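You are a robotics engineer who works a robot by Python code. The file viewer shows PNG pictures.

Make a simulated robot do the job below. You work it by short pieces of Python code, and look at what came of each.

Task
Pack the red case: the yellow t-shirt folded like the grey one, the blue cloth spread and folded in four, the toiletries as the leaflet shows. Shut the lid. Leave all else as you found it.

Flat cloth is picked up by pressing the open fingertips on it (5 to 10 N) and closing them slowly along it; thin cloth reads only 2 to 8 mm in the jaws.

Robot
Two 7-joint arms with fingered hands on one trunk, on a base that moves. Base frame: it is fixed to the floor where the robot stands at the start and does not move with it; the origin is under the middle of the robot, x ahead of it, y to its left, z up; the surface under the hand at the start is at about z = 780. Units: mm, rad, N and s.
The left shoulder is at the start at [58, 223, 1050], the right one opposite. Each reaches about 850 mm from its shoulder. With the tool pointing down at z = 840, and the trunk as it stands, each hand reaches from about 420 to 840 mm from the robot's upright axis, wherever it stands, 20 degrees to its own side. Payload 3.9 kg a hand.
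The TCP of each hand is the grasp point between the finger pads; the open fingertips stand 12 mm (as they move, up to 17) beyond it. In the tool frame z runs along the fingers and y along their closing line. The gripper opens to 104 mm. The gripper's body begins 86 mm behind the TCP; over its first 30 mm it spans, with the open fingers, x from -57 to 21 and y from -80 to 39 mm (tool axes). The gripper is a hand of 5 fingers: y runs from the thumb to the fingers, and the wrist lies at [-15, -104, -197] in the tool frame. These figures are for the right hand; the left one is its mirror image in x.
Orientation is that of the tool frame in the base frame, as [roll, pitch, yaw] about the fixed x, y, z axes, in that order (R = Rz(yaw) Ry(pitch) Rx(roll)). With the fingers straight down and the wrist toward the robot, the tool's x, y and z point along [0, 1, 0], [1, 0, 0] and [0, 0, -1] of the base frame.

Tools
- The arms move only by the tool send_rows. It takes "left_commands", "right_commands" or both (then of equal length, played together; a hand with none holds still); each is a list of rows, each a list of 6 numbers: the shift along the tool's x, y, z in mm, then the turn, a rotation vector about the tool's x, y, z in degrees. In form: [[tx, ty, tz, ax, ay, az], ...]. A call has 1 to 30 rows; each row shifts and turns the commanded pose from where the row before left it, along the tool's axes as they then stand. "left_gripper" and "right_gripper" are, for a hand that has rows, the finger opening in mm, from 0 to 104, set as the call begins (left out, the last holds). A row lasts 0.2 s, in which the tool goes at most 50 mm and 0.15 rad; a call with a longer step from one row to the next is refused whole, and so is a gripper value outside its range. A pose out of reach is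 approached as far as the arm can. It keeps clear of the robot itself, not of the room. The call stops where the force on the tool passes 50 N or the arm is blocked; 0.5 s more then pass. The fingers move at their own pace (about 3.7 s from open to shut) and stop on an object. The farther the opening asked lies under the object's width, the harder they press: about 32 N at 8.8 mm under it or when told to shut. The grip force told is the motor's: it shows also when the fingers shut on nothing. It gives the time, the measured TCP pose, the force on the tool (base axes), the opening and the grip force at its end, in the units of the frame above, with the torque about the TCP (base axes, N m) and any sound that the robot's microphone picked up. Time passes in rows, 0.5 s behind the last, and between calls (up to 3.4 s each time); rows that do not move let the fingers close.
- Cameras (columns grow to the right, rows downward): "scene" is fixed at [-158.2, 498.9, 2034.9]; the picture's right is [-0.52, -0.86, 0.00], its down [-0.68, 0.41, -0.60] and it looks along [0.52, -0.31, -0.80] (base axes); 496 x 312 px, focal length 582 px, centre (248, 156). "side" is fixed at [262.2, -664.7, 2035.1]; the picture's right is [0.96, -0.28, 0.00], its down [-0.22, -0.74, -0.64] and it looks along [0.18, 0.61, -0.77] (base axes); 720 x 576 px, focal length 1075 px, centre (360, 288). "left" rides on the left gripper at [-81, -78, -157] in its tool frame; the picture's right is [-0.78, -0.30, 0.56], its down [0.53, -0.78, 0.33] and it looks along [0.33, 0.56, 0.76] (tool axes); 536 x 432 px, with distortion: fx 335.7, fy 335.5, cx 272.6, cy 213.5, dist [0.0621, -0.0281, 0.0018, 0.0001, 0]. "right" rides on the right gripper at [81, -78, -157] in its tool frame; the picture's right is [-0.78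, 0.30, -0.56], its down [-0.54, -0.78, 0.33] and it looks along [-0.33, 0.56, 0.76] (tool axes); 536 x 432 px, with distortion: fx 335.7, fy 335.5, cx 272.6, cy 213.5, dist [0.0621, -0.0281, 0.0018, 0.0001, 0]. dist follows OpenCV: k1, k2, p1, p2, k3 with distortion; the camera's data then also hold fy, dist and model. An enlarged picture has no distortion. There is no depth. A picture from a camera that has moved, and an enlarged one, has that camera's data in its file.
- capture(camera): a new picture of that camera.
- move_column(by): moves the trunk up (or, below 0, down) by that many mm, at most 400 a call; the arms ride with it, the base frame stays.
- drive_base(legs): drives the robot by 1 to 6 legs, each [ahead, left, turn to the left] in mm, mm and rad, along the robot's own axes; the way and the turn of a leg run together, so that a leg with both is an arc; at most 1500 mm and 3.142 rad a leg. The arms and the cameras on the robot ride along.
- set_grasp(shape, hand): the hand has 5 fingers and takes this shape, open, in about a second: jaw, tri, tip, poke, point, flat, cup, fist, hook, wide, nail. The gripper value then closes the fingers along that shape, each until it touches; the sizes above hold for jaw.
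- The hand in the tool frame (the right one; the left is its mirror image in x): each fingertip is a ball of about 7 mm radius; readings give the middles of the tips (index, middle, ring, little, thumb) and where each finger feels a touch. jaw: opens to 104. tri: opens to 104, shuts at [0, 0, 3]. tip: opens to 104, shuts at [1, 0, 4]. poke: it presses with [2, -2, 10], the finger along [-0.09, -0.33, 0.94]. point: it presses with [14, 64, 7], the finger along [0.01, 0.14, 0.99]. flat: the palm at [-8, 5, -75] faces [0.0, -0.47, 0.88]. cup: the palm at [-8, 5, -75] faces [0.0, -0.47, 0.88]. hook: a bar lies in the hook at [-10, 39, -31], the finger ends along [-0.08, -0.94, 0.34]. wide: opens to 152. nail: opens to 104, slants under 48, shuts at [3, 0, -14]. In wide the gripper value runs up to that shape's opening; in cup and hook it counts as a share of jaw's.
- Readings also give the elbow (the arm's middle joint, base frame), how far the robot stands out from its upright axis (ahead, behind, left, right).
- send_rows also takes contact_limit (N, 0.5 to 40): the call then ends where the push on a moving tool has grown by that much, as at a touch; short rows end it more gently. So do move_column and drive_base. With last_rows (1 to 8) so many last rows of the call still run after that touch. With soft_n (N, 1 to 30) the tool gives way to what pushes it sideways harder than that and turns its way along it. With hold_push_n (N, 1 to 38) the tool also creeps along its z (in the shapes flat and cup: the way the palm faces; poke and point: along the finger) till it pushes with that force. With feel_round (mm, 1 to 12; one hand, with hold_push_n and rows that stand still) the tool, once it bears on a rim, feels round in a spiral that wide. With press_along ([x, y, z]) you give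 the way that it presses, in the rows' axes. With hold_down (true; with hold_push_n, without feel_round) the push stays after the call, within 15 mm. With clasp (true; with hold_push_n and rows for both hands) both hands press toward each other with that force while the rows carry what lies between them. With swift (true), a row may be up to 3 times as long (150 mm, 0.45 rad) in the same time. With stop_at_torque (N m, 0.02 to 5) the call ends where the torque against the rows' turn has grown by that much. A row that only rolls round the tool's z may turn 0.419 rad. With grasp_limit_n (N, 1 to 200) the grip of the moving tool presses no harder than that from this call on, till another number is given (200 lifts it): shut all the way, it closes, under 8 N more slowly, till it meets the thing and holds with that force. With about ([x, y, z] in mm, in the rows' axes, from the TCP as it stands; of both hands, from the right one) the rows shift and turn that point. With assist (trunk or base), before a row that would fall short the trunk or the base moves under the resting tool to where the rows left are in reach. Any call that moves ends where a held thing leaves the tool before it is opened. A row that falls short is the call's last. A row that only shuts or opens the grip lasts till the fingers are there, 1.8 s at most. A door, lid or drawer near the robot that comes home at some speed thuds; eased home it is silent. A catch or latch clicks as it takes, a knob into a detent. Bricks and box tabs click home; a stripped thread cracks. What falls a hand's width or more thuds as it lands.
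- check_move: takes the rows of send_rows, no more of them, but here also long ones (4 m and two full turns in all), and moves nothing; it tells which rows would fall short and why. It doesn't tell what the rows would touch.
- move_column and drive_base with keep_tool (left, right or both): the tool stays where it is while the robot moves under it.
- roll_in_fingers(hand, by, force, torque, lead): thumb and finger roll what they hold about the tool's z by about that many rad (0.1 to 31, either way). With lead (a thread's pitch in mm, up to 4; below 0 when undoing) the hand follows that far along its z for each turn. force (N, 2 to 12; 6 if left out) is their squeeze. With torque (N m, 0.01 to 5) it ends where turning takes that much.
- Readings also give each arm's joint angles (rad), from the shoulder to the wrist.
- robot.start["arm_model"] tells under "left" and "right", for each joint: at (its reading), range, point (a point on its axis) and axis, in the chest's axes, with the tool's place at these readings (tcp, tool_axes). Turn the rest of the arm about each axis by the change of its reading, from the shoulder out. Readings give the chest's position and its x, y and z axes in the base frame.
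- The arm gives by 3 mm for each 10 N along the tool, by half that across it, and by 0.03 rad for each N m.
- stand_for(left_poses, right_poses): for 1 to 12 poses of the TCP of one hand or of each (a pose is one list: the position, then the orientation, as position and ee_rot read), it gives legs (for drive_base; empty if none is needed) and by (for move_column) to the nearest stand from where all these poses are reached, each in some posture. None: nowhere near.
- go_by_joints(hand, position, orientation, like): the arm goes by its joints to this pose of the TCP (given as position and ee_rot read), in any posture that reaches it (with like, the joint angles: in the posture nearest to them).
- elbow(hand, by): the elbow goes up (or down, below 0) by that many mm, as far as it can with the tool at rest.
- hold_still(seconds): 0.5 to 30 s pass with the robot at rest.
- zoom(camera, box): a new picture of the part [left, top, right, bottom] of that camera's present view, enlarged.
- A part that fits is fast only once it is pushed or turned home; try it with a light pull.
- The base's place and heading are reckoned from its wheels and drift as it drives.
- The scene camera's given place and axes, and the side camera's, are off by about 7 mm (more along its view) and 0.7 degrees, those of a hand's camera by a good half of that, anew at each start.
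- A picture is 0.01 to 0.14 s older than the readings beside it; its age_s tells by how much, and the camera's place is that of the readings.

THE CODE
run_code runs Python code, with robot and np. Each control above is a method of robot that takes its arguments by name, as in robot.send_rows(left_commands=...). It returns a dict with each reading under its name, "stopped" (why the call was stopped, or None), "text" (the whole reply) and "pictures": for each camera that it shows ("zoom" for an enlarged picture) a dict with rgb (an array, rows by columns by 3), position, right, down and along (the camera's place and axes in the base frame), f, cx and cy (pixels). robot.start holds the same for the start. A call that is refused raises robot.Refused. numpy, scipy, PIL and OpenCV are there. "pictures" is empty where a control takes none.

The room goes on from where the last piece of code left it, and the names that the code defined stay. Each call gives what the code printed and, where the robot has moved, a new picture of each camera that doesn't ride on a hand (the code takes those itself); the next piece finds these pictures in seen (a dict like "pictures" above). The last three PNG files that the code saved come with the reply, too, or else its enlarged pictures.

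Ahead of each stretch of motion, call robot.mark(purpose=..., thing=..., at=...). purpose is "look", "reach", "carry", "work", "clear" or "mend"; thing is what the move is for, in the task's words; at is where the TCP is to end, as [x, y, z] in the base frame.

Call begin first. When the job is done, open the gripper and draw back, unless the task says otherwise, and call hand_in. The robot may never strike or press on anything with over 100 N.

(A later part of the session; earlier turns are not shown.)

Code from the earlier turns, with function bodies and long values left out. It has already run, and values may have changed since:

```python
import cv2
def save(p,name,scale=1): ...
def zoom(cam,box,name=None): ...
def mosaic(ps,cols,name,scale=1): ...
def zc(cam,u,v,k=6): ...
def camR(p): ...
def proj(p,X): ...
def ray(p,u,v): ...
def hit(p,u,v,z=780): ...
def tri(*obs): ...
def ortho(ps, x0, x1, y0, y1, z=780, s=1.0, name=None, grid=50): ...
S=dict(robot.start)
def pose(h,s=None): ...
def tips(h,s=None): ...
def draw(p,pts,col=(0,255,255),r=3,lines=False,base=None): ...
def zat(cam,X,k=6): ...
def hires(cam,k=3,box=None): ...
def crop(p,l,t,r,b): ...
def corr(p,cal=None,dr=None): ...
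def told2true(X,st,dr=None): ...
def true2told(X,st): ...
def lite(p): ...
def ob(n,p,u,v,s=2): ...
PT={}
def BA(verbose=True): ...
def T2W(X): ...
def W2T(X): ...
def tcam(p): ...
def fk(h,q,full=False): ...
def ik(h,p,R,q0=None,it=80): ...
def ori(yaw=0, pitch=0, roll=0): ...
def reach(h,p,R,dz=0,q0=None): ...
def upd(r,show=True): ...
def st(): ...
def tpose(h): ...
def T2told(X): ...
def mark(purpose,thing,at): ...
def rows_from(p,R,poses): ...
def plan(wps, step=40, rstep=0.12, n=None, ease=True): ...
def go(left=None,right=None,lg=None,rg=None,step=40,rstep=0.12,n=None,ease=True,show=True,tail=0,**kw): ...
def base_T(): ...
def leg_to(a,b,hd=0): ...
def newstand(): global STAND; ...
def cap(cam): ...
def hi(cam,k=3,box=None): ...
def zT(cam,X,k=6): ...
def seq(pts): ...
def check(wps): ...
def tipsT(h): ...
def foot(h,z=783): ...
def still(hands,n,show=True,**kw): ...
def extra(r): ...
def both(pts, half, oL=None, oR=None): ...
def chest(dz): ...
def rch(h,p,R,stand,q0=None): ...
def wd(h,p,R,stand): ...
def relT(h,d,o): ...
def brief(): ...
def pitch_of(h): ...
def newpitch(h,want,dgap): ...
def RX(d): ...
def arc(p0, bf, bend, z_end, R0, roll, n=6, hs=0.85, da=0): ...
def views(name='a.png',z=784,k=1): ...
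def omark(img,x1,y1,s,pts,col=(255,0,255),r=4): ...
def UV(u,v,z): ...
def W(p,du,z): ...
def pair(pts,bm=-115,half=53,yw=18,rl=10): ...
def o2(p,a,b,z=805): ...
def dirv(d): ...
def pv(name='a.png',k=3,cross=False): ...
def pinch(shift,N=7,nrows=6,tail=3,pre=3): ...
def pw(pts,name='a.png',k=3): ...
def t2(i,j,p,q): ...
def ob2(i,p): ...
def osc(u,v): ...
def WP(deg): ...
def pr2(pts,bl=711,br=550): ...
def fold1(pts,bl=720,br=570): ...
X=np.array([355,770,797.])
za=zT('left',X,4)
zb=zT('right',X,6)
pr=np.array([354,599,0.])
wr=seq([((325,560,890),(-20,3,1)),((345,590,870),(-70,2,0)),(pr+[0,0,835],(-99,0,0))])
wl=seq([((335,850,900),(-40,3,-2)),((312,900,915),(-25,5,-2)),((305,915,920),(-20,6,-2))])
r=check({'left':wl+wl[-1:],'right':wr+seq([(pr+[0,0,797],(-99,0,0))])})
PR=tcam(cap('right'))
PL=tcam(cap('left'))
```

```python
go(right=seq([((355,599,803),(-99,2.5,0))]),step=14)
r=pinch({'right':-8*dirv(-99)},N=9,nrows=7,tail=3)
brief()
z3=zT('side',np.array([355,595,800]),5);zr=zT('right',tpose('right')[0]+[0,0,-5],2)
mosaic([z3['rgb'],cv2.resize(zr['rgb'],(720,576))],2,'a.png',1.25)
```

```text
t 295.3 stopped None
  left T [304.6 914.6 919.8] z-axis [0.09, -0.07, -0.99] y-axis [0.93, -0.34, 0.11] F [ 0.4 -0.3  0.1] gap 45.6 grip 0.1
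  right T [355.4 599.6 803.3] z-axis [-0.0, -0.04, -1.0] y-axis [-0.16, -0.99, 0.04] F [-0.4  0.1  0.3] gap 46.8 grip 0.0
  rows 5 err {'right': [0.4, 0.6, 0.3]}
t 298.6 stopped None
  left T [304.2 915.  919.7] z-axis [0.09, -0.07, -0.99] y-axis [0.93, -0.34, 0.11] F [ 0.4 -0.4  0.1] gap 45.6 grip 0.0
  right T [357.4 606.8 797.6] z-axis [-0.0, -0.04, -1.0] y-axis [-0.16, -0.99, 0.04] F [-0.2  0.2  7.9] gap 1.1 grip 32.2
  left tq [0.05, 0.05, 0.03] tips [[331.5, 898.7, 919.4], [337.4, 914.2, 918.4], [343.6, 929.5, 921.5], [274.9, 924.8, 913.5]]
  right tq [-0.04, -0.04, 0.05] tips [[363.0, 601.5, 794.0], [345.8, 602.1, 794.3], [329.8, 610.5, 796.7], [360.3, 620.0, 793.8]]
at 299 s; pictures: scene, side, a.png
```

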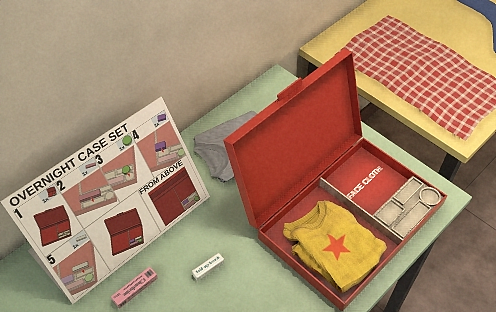

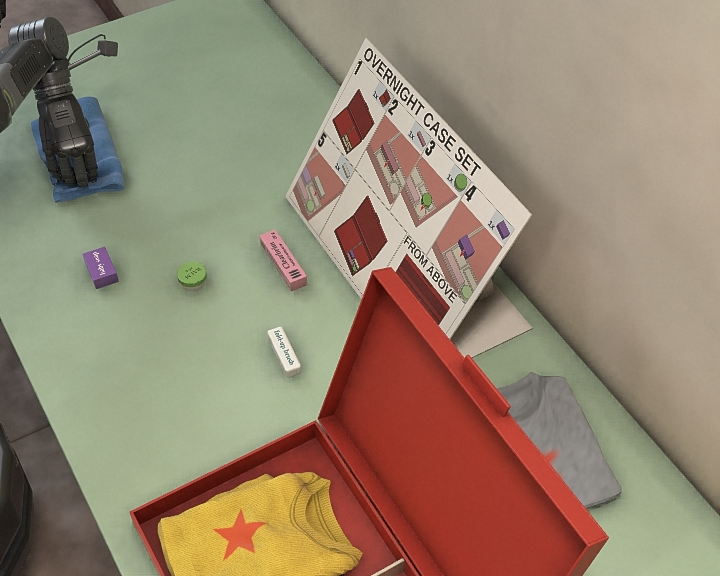

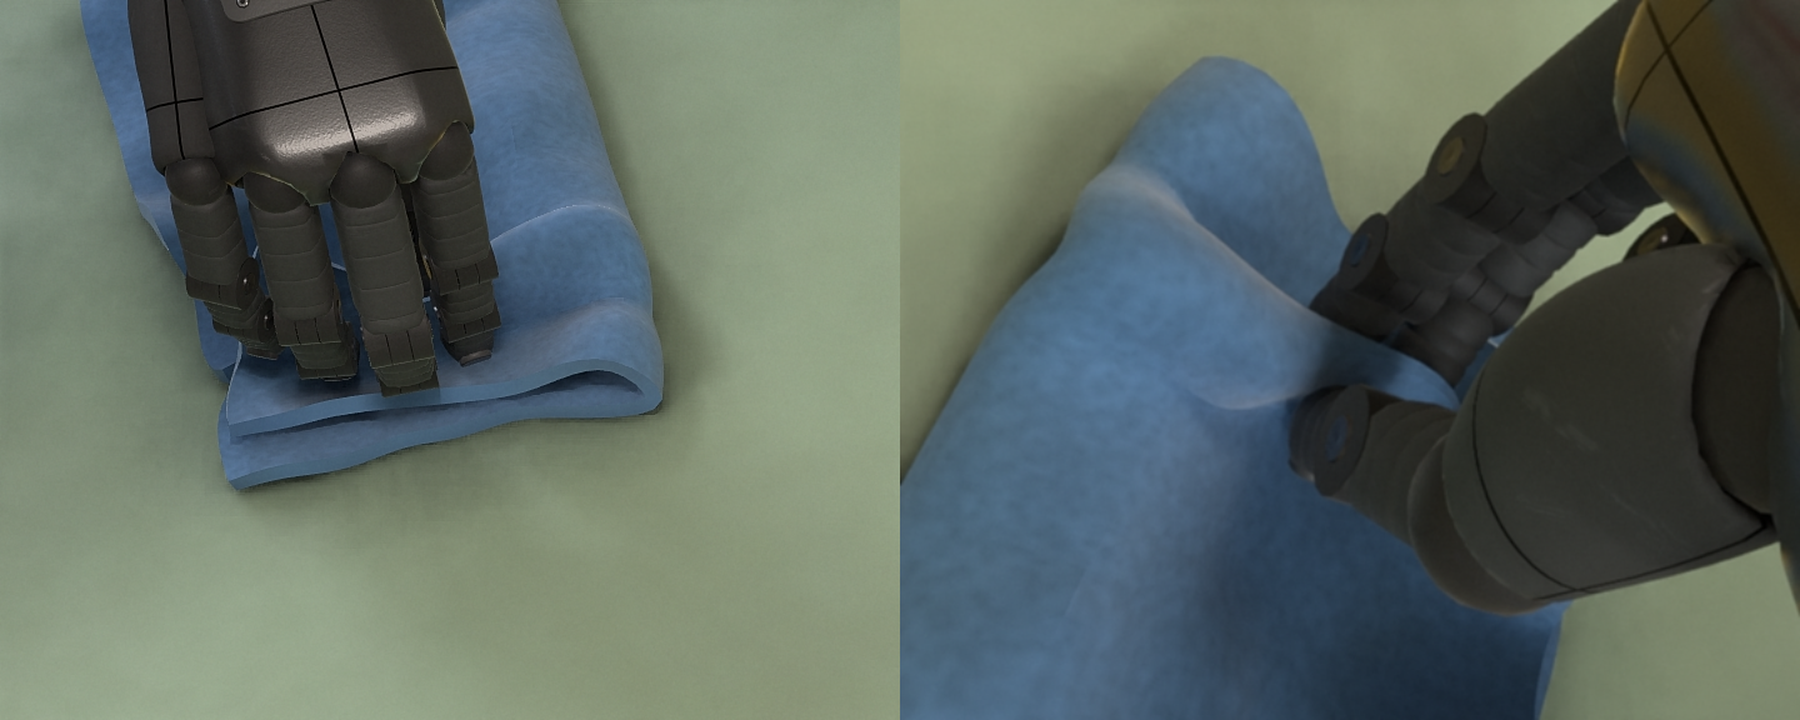

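```python
mark('carry','blue cloth',(375,680,1050))
go(right=seq([((359,618,830),(-99,2.5,0)),((363,640,868),(-99,2.5,0))]),step=14)
z3=zT('side',np.array([360,630,830]),4);zr=zT('right',tpose('right')[0]+[0,0,-25],1.6);zl=zT('left',np.array([380,730,800]),2)
mosaic([z3['rgb'],cv2.resize(zr['rgb'],(720,576))],2,'a.png',1.25)
```

```text
t 301.1 stopped None
  left T [304.6 914.5 919.9] z-axis [0.09, -0.07, -0.99] y-axis [0.93, -0.34, 0.11] F [ 0.2 -0.3 -0.1] gap 45.6 grip 0.0
  right T [360.7 632.  852.5] z-axis [-0.01, -0.05, -1.0] y-axis [-0.16, -0.99, 0.05] F [-0.2  0.1 -0.1] gap 0.0 grip 31.7
  rows 8 err {'right': [-2.3, -8.0, -15.5]}
at 301 s; pictures: scene, side, a.png
```

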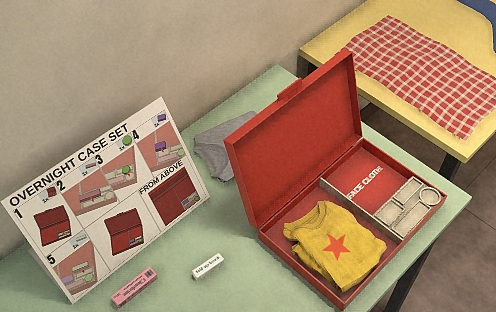

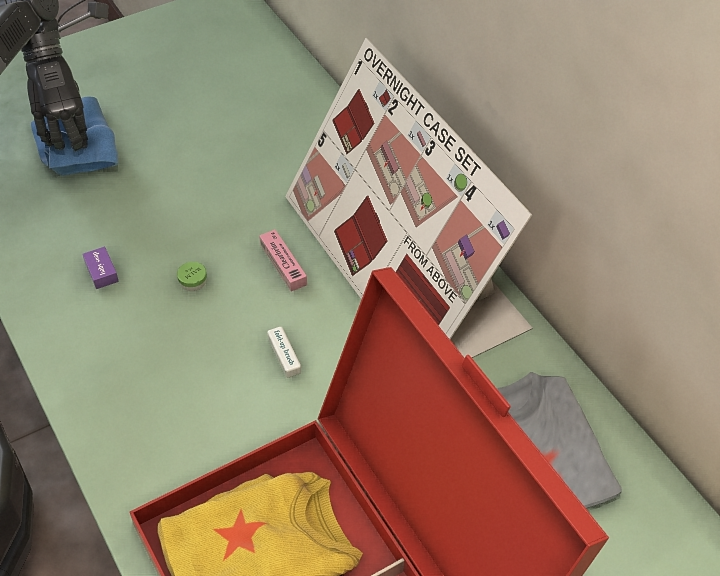

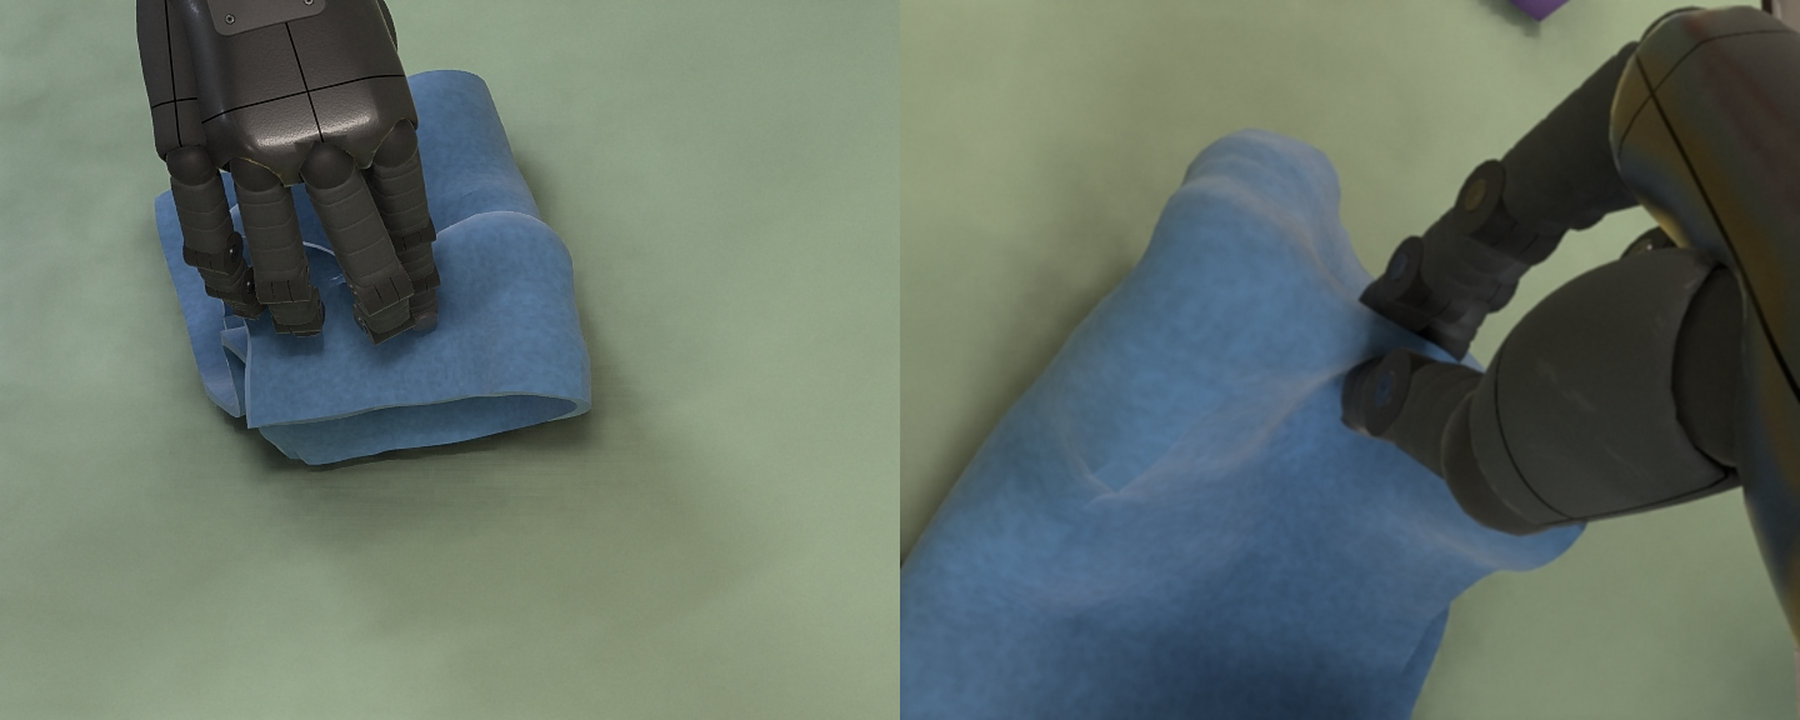

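```python
print(S['right_fingertips'])
z3=zT('side',np.array([330,625,810]),6);zr=cap('right');zl=cap('left')
mosaic([zl['rgb'],zr['rgb']],2,'a.png',1.6);save(z3,'b.png',1.8)
```

```text
[[6.9, 4.2, 5.4], [-5.3, 4.0, 4.3], [-27.7, 0.5, 0.0], [-42.3, 2.9, -11.6], [2.4, -12.4, 2.9]]
at 301 s; pictures: a.png, b.png
```

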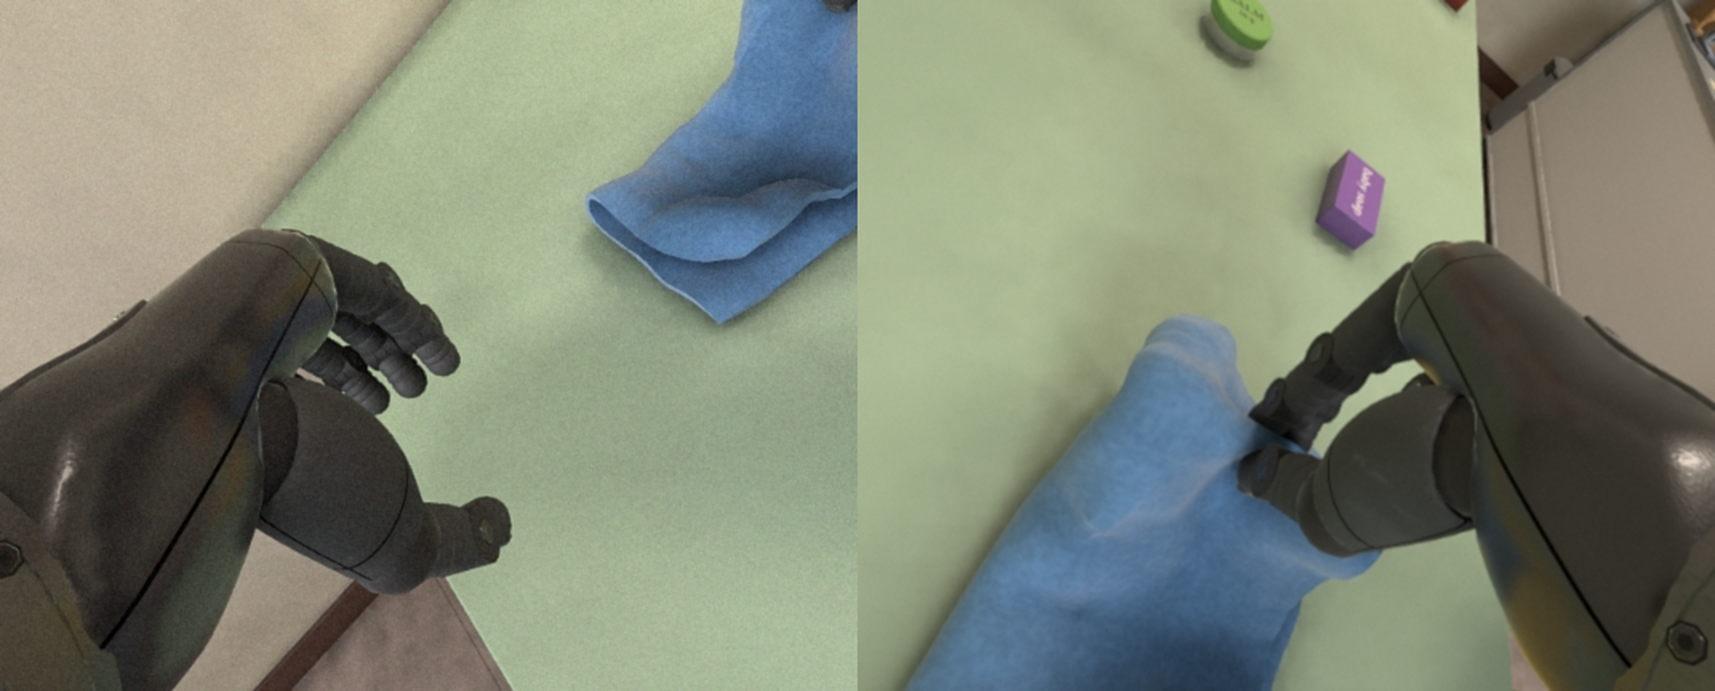

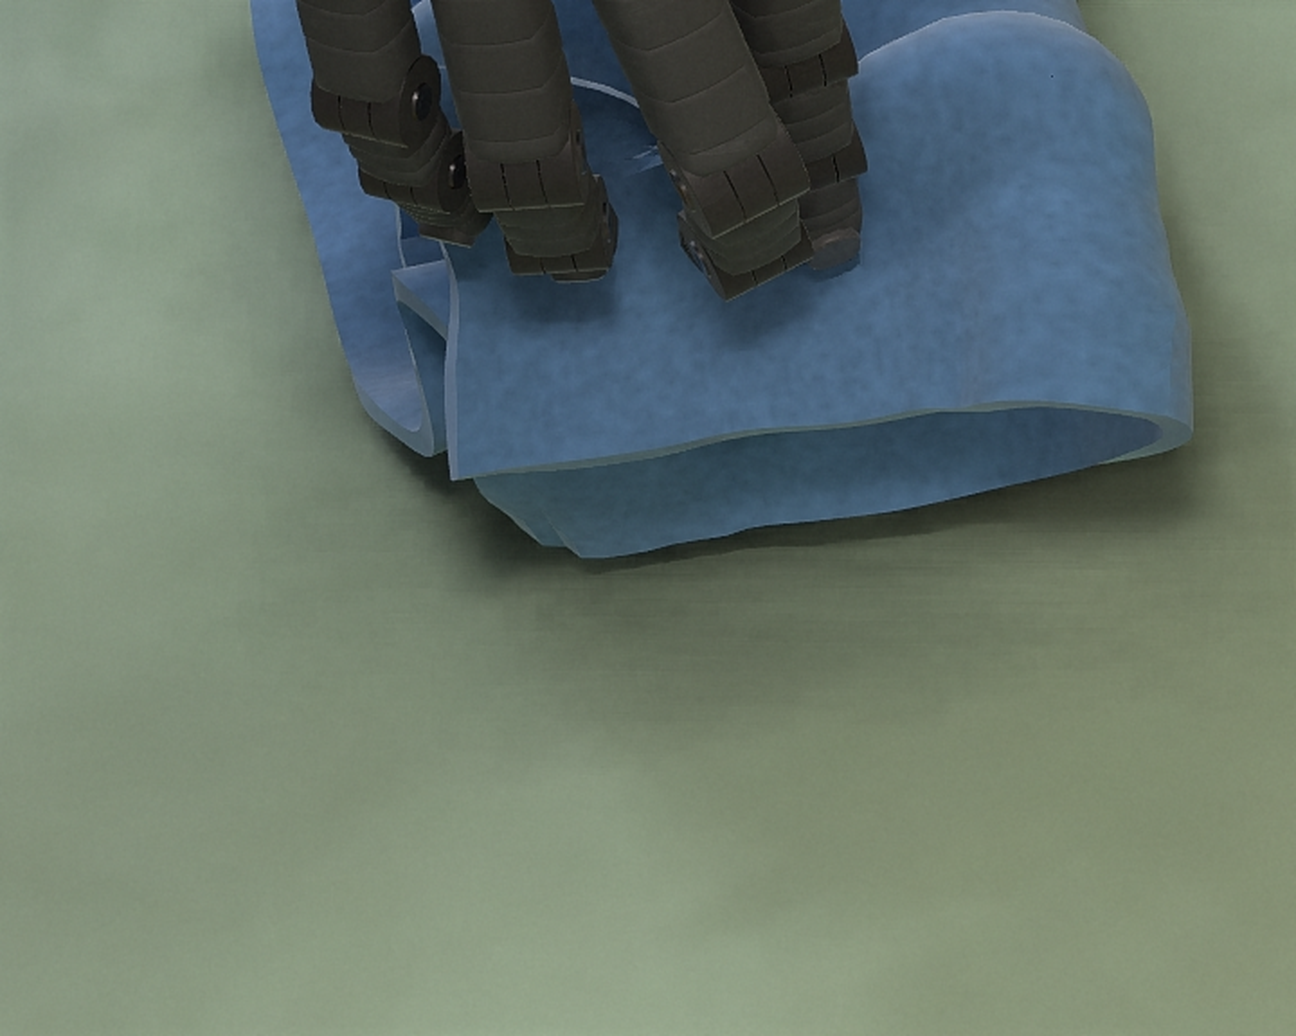

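```python
w=[(np.array([360,655,900.]),WP(12)@ori(-92,2,0)),(np.array([356,685,965.]),WP(16)@ori(-72,2,0)),(np.array([350,685,1025.]),WP(12)@ori(-40,2,0)),(np.array([350,660,1052.]),WP(4)@ori(0,2,0))]
pl_=plan({'right':w},25,0.12,None,False)
r=robot.check_move(right_commands=rows_from(*tpose('right'),pl_['right']));print(r['text'].split('\n')[0])
if 'every row' in r['text']:
    go(right=w,step=22,rstep=0.11)
    views('a.png')
    z3=zT('side',np.array([350,660,930]),2.5);save(z3,'b.png',1.5)
```

```text
every row is in reach
t 305.5 stopped None
  left T [304.6 914.6 919.7] z-axis [0.09, -0.07, -0.99] y-axis [0.93, -0.34, 0.11] F [ 0.1 -0.2  0.2] gap 45.6 grip 0.0
  right T [ 349.1  659.3 1052. ] z-axis [0.11, -0.0, -0.99] y-axis [0.99, -0.0, 0.11] F [-0.3  0.  -0.4] gap 0.0 grip 31.9
  rows 20 err {'right': [-0.9, -0.7, -0.0]}
at 307 s; pictures: scene, side, a.png, b.png
```

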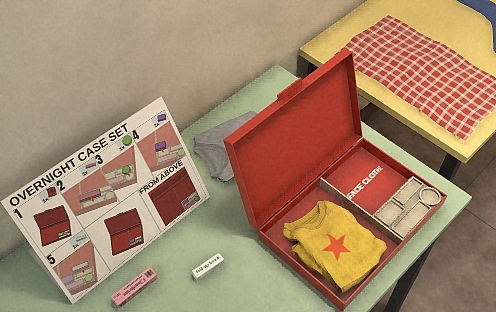

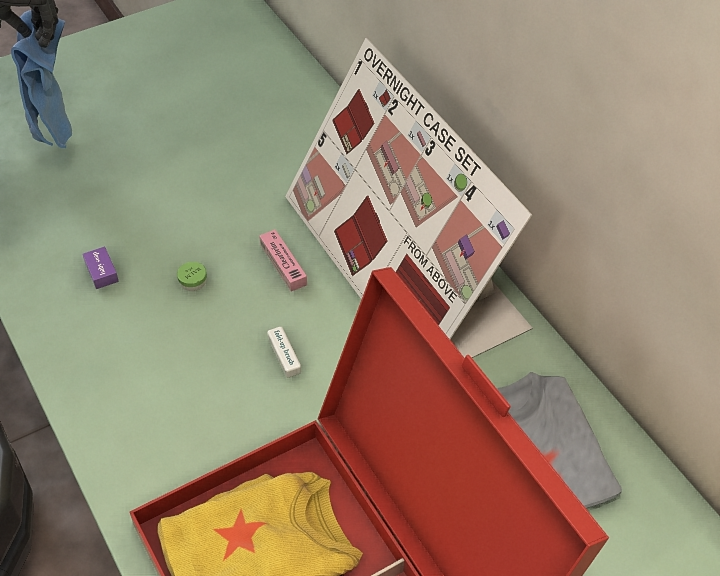

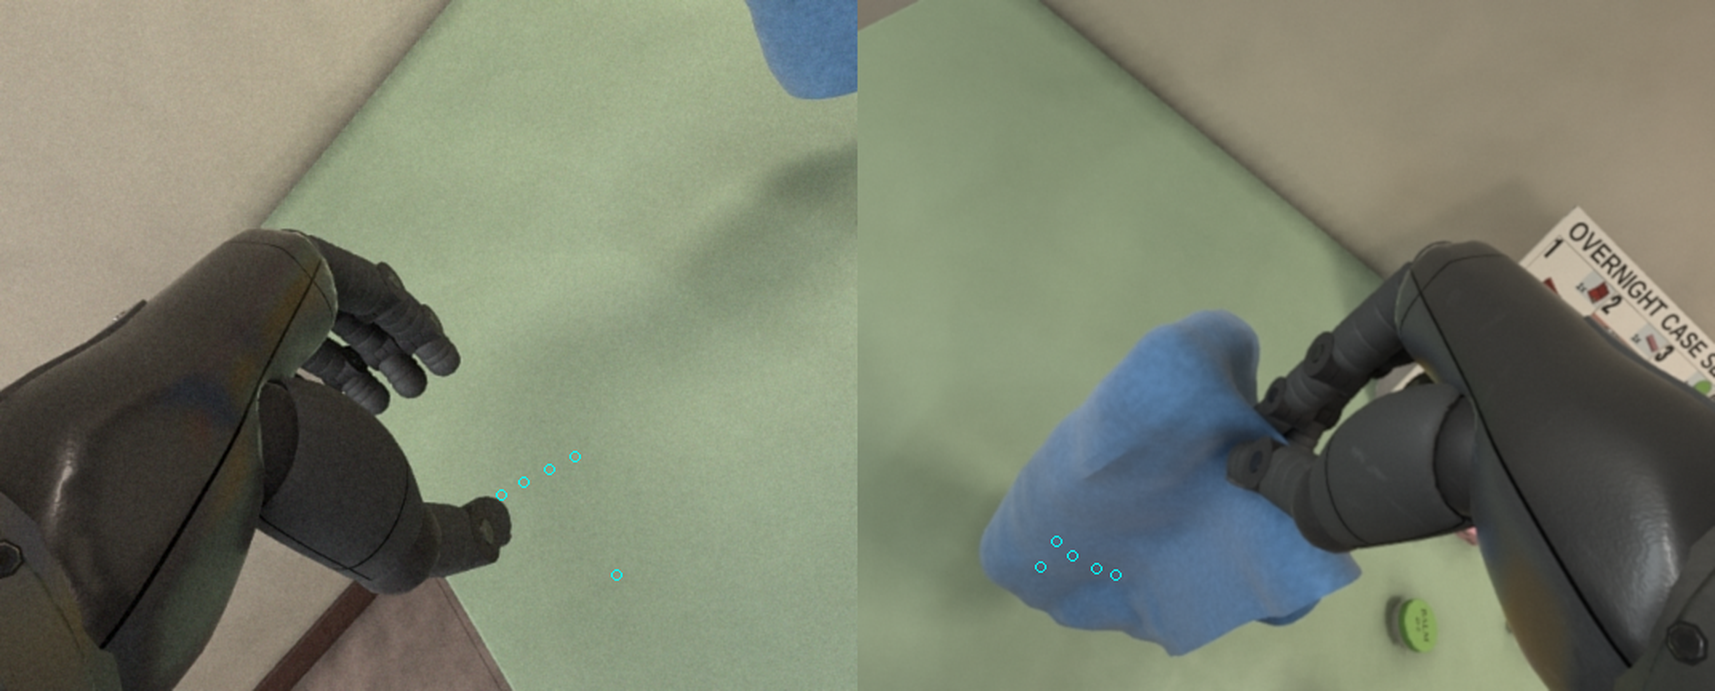

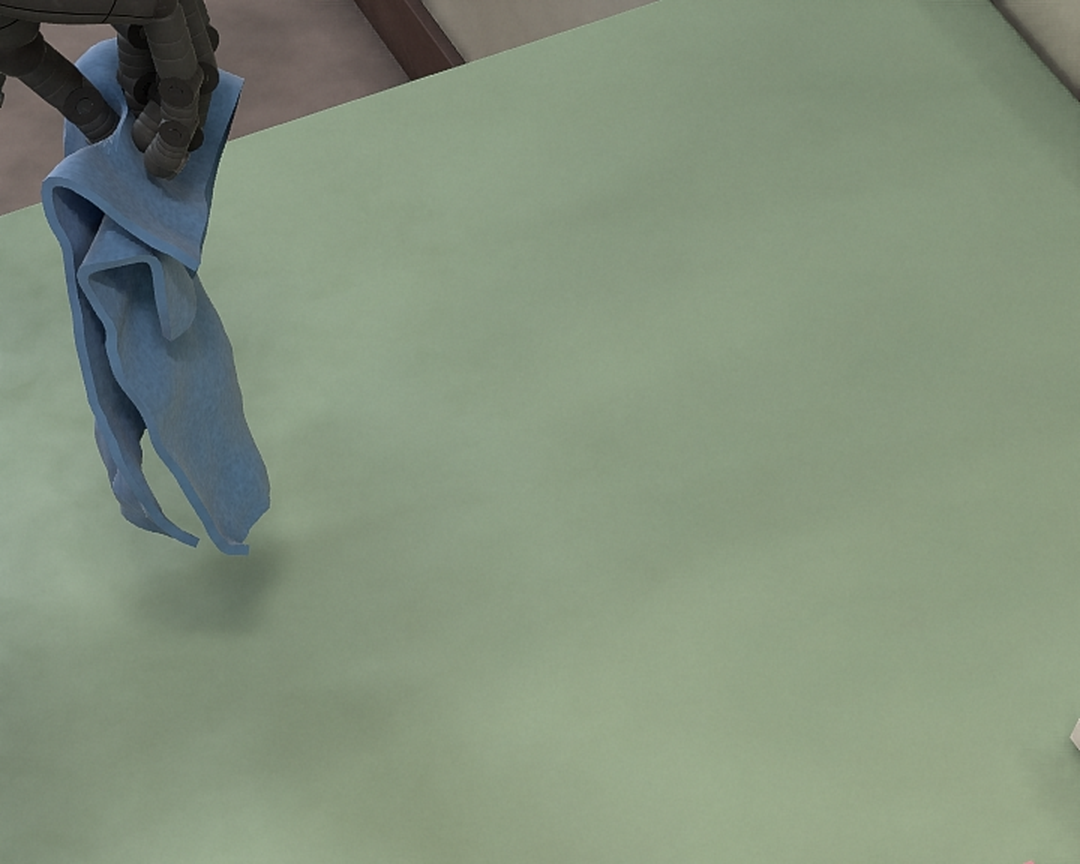

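```python
za=zT('side',np.array([355,630,1000]),6);zb=zT('side',np.array([350,640,880]),6)
mosaic([za['rgb'],zb['rgb']],2,'a.png',1.3)
p=tcam(z3)
for nm,(u,v) in dict(topC=(198,270),inB=(172,338),inKink=(85,268),botD=(198,545),botA=(248,550)).items():
    print(nm,[hit(p,u/1.5,v/1.5,z).round(0).tolist() for z in((1030,1010,990,970) if v<400 else (860,840,820))])
print(hit(p,230/1.5,615/1.5,780))
```

```text
topC [[343.0, 595.0, 1030.0], [348.0, 621.0, 1010.0], [353.0, 647.0, 990.0], [358.0, 673.0, 970.0]]
inB [[321.0, 561.0, 1030.0], [325.0, 586.0, 1010.0], [329.0, 612.0, 990.0], [334.0, 637.0, 970.0]]
inKink [[306.0, 618.0, 1030.0], [310.0, 645.0, 1010.0], [314.0, 671.0, 990.0], [318.0, 698.0, 970.0]]
botD [[321.0, 640.0, 860.0], [325.0, 663.0, 840.0], [329.0, 686.0, 820.0]]
botA [[339.0, 627.0, 860.0], [343.0, 649.0, 840.0], [347.0, 672.0, 820.0]]
[332.8 681.1 780. ]
at 307 s; pictures: a.png
```

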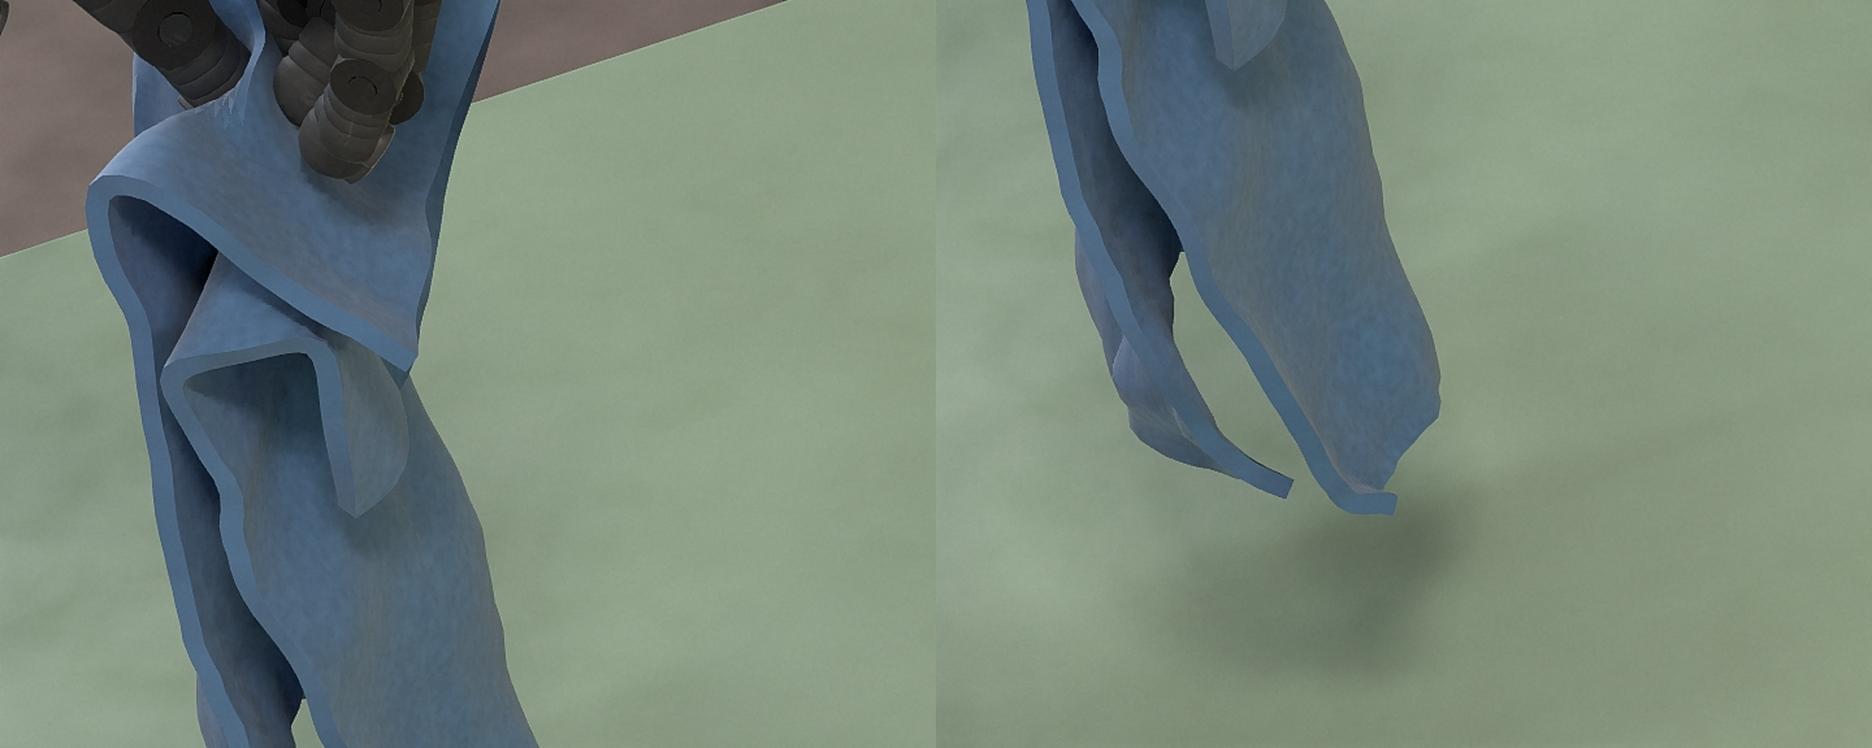

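```python
mark('carry','blue cloth',(375,-320,1078))
go(right=seq([((368,440,1078),(0,6,0))]),step=35)
upd(robot.drive_base(legs=[leg_to(-185,-147,0)]));newstand();print(base_T())
m=tpose('right')[0]
z4=zT('scene',m+[0,0,-150],2.2);z3=zT('side',m+[0,60,-100],2)
T=np.vstack([tipsT('left'),tipsT('right')])
mosaic([draw(tcam(z3),T),cv2.resize(draw(tcam(z4),T),(916,576))[:,98:818]],2,'b.png',1.2)
views('a.png')
```

```text
t 309.5 stopped None
  left T [304.6 914.3 919.8] z-axis [0.09, -0.07, -0.99] y-axis [0.93, -0.34, 0.11] F [ 0.3 -0.3  0.1] gap 45.6 grip 0.1
  right T [ 369.1  440.4 1078. ] z-axis [0.1, 0.0, -1.0] y-axis [1.0, 0.0, 0.1] F [-0.1  0.2 -0.1] gap 0.0 grip 31.8
  rows 9 err {'right': [1.1, 0.4, -0.0]}
t 314.1 stopped None
  left T [313.2 179.6 919.9] z-axis [0.09, -0.07, -0.99] y-axis [0.94, -0.34, 0.11] F [ 0.2 -0.3  0. ] gap 45.6 grip 0.1
  right T [ 379.  -294.3 1077.8] z-axis [0.1, 0.0, -1.0] y-axis [1.0, 0.01, 0.1] F [-0.1  0.1 -0.1] gap 0.0 grip 31.8
(array([-178.5, -121.2]), np.float64(-0.004561187202706929))
at 315 s; pictures: scene, side, b.png, a.png
```

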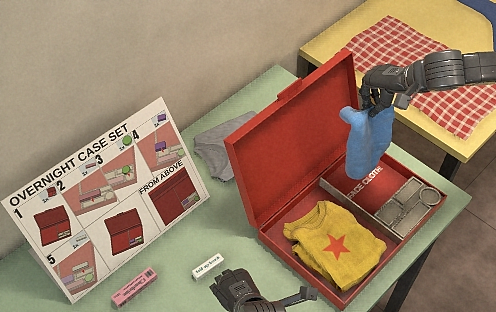

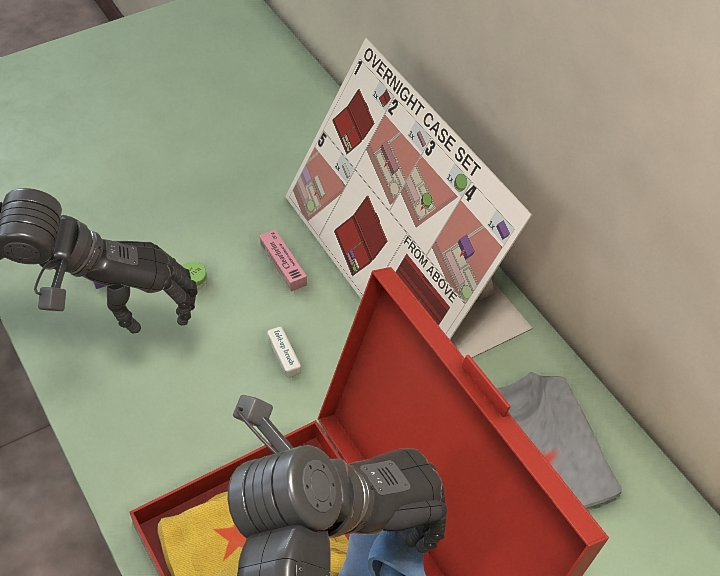

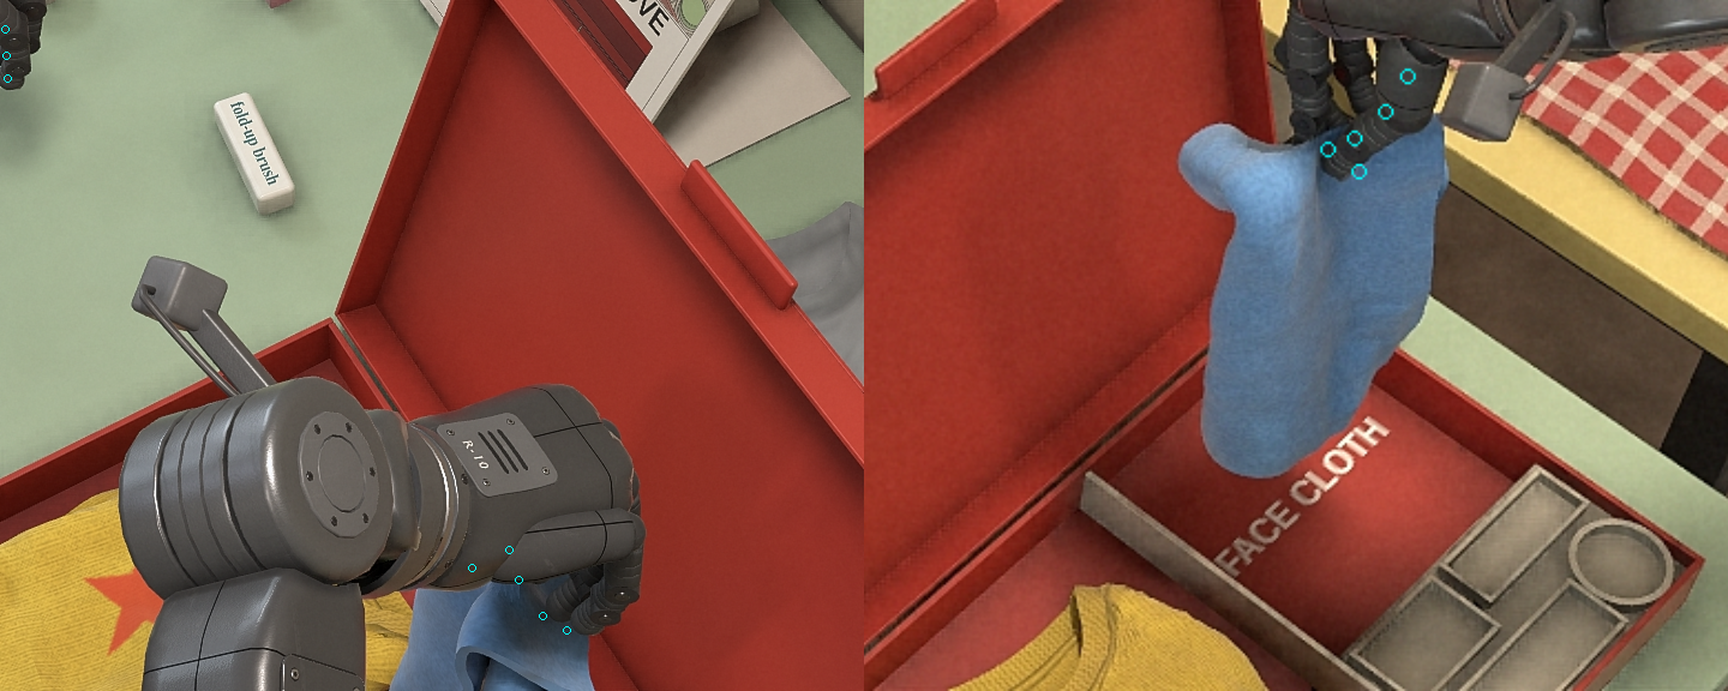

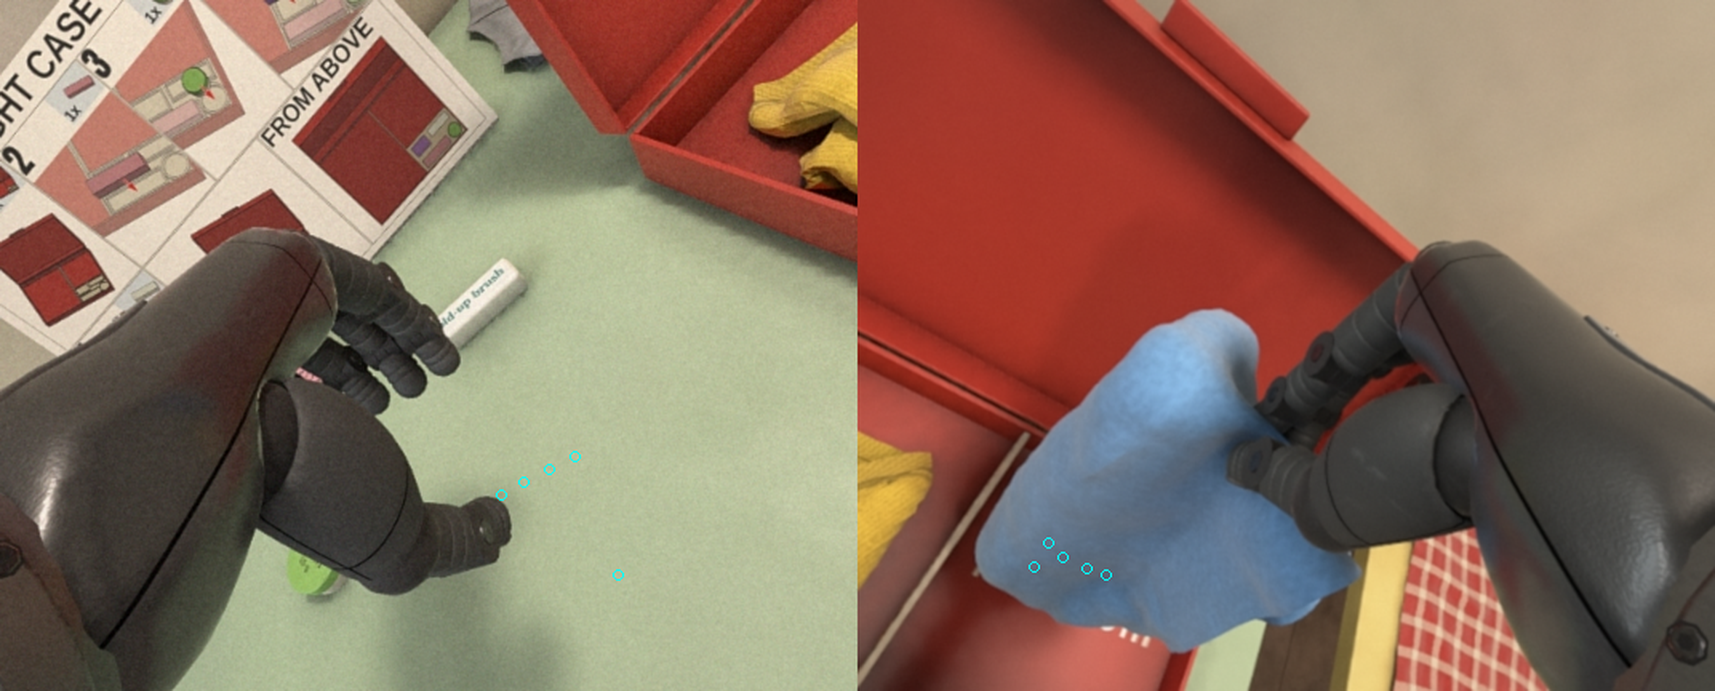

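```python
za=zT('left',W2T(PT['leafBR']),5);zb=zT('left',W2T(PT['baseBL']),5)
tabX=np.array([550,-253,1085.])
zc_=zT('right',tabX,4);zd=zT('side',tabX,6);ze=zT('scene',tabX,6)
zf=zT('right',np.array([446,-229,815.]),5);zg=zT('scene',np.array([446,-229,815.]),6)
def fit(z,W=536,H=432):
    im=np.zeros((H,W,3),np.uint8);h,w=z['rgb'].shape[:2];y0=max(0,(h-H)//2);x0=max(0,(w-W)//2)
    c=z['rgb'][y0:y0+H,x0:x0+W];im[:c.shape[0],:c.shape[1]]=c;return im,(x0,y0)
ims=[fit(z) for z in(za,zb,zc_,zd,ze,zf,zg)];print([i[1] for i in ims])
mosaic([i[0] for i in ims]+[ims[0][0]*0],4,'a.png',0.9)
```

```text
[(0, 1), (0, 1), (0, 1), (92, 72), (0, 0), (0, 1), (0, 0)]
at 315 s; pictures: a.png
```

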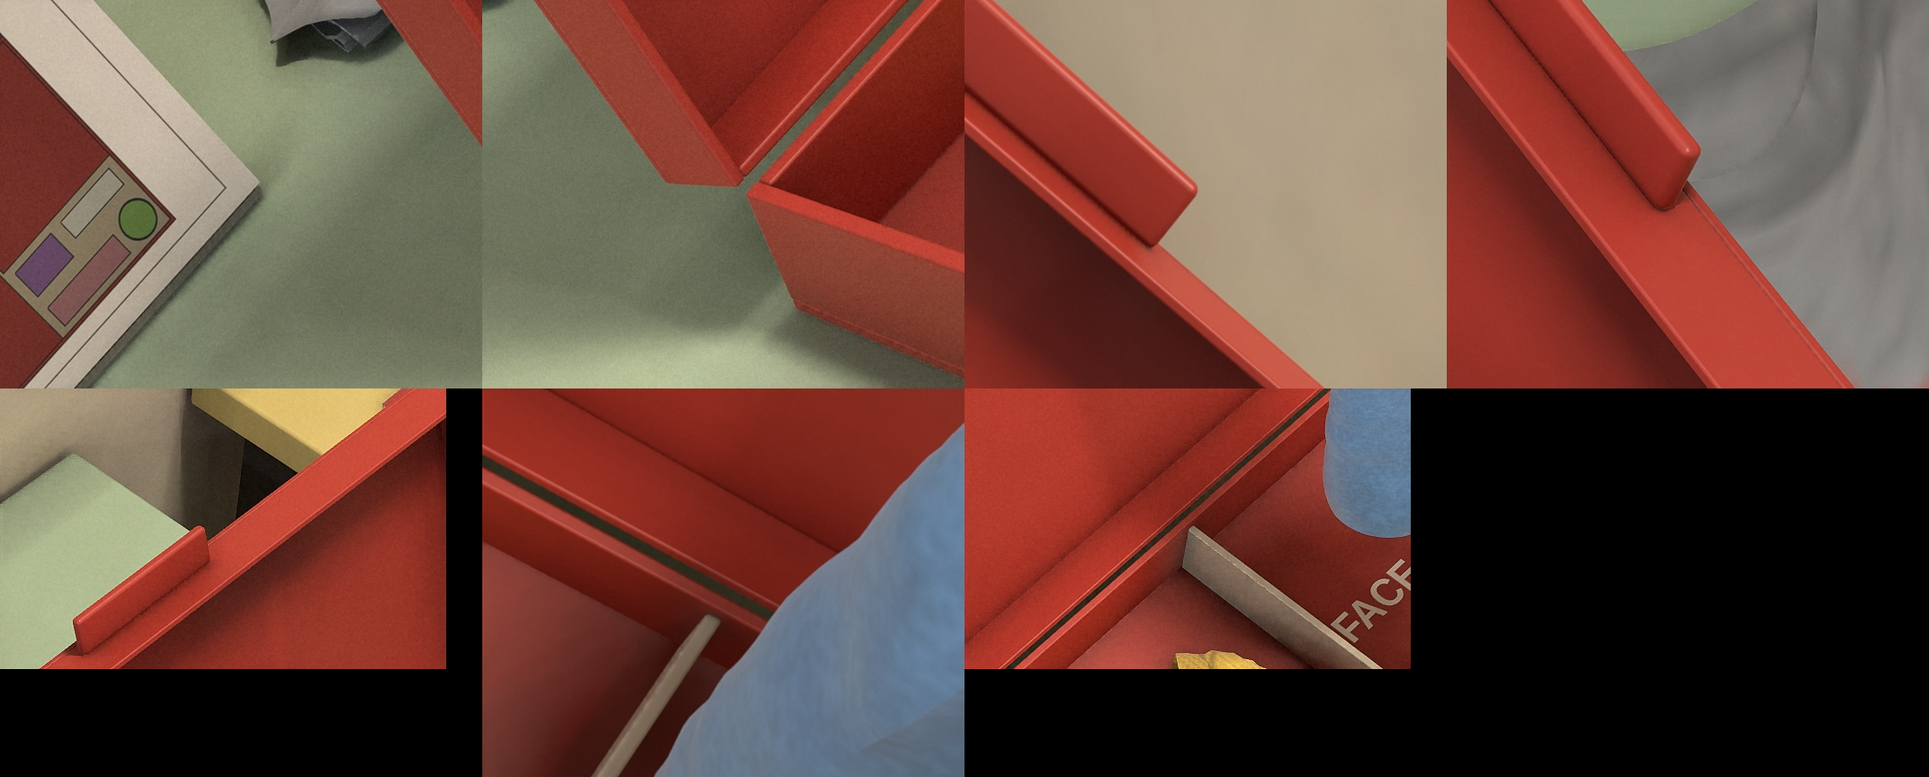

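```python
k=0.9
def mo(i,u,v): return (u/k-(i%4)*536+ims[i][1][0], v/k-(i//4)*432+ims[i][1][1])
ob('leafBR',za,*mo(0,260,185),3);ob('baseBL',zb,*mo(1,748,194),3)
ob('tabR',zc_,*mo(2,1196,187),3);ob('tabR',zd,*mo(3,1695,148),4);ob('tabR',ze,*mo(4,202,527),3)
ob('divB',zf,*mo(5,712,617),3);ob('divB',zg,*mo(6,1194,527),2)
BA();st();print(base_T(),W2T(PT['tabR']),W2T(PT['divB']))
T=np.vstack([tipsT('left'),tipsT('right')])
mosaic([draw(tcam(z3),T),cv2.resize(draw(tcam(z4),T),(916,576))[:,98:818]],2,'b.png',1.2)
pr_=tcam(cap('right'));ps=tcam(z4)
def sc(u,v): return (ps,((u/1.2-720)+98)*496/916,v/1.2*312/576)
print('fold bottom',tri(sc(1215,455),(pr_,(982-857)/1.6,560/1.6)))
print('fold top',tri(sc(1190,145),(pr_,(1215-857)/1.6,315/1.6)))
```

```text
res pinkBR right [ 0.7 -3.3]
res lidLrim scene [-2.  -2.8]
scene [ 0.7 -4.6 -3.9] [0.52, 0.42, 0.19]
side [ 1.7  4.2 -2.6] [0.46, 0.29, 0.11]
left [-3.8  3.5 -0.9] [-0.01, -0.15, -0.07]
right [ 3.6 -0.6  0.4] [-0.07, 0.12, 0.09]
drift 1 [0.5 1.5] 0.58
drift 2 [ 0. -0.] -0.0
drift 3 [-0. -0.] -0.0
drift 4 [-0. -0.] -0.0
drift 5 [-0. -0.] -0.0
drift 6 [-0. -0.] -0.0
drift 7 [-5.2 -1.7] 1.76
drift 8 [-0. -0.] -0.0
drift 9 [0. 0.] -0.0
drift 10 [16.1 -2.1] 2.57
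t 314.1 stopped None
  left T [315.7 180.1 919.9] z-axis [0.09, -0.07, -0.99] y-axis [0.94, -0.32, 0.11] F [ 0.2 -0.3  0. ] gap 45.6 grip 0.1
  right T [ 388.2 -292.7 1077.8] z-axis [0.1, 0.0, -1.0] y-axis [1.0, 0.02, 0.1] F [-0.1  0.1 -0.1] gap 0.0 grip 31.8
(array([-171.7, -127.5]), np.float64(0.009529177964350183)) [ 556.7 -246.3 1086. ] [ 443.6 -229.2  819.3]
fold bottom (array([ 363.8, -239.8,  892.3]), array([14., 14.]))
fold top (array([ 438.3, -257.2, 1056.1]), array([1.8, 1.8]))
at 315 s; pictures: b.png
```

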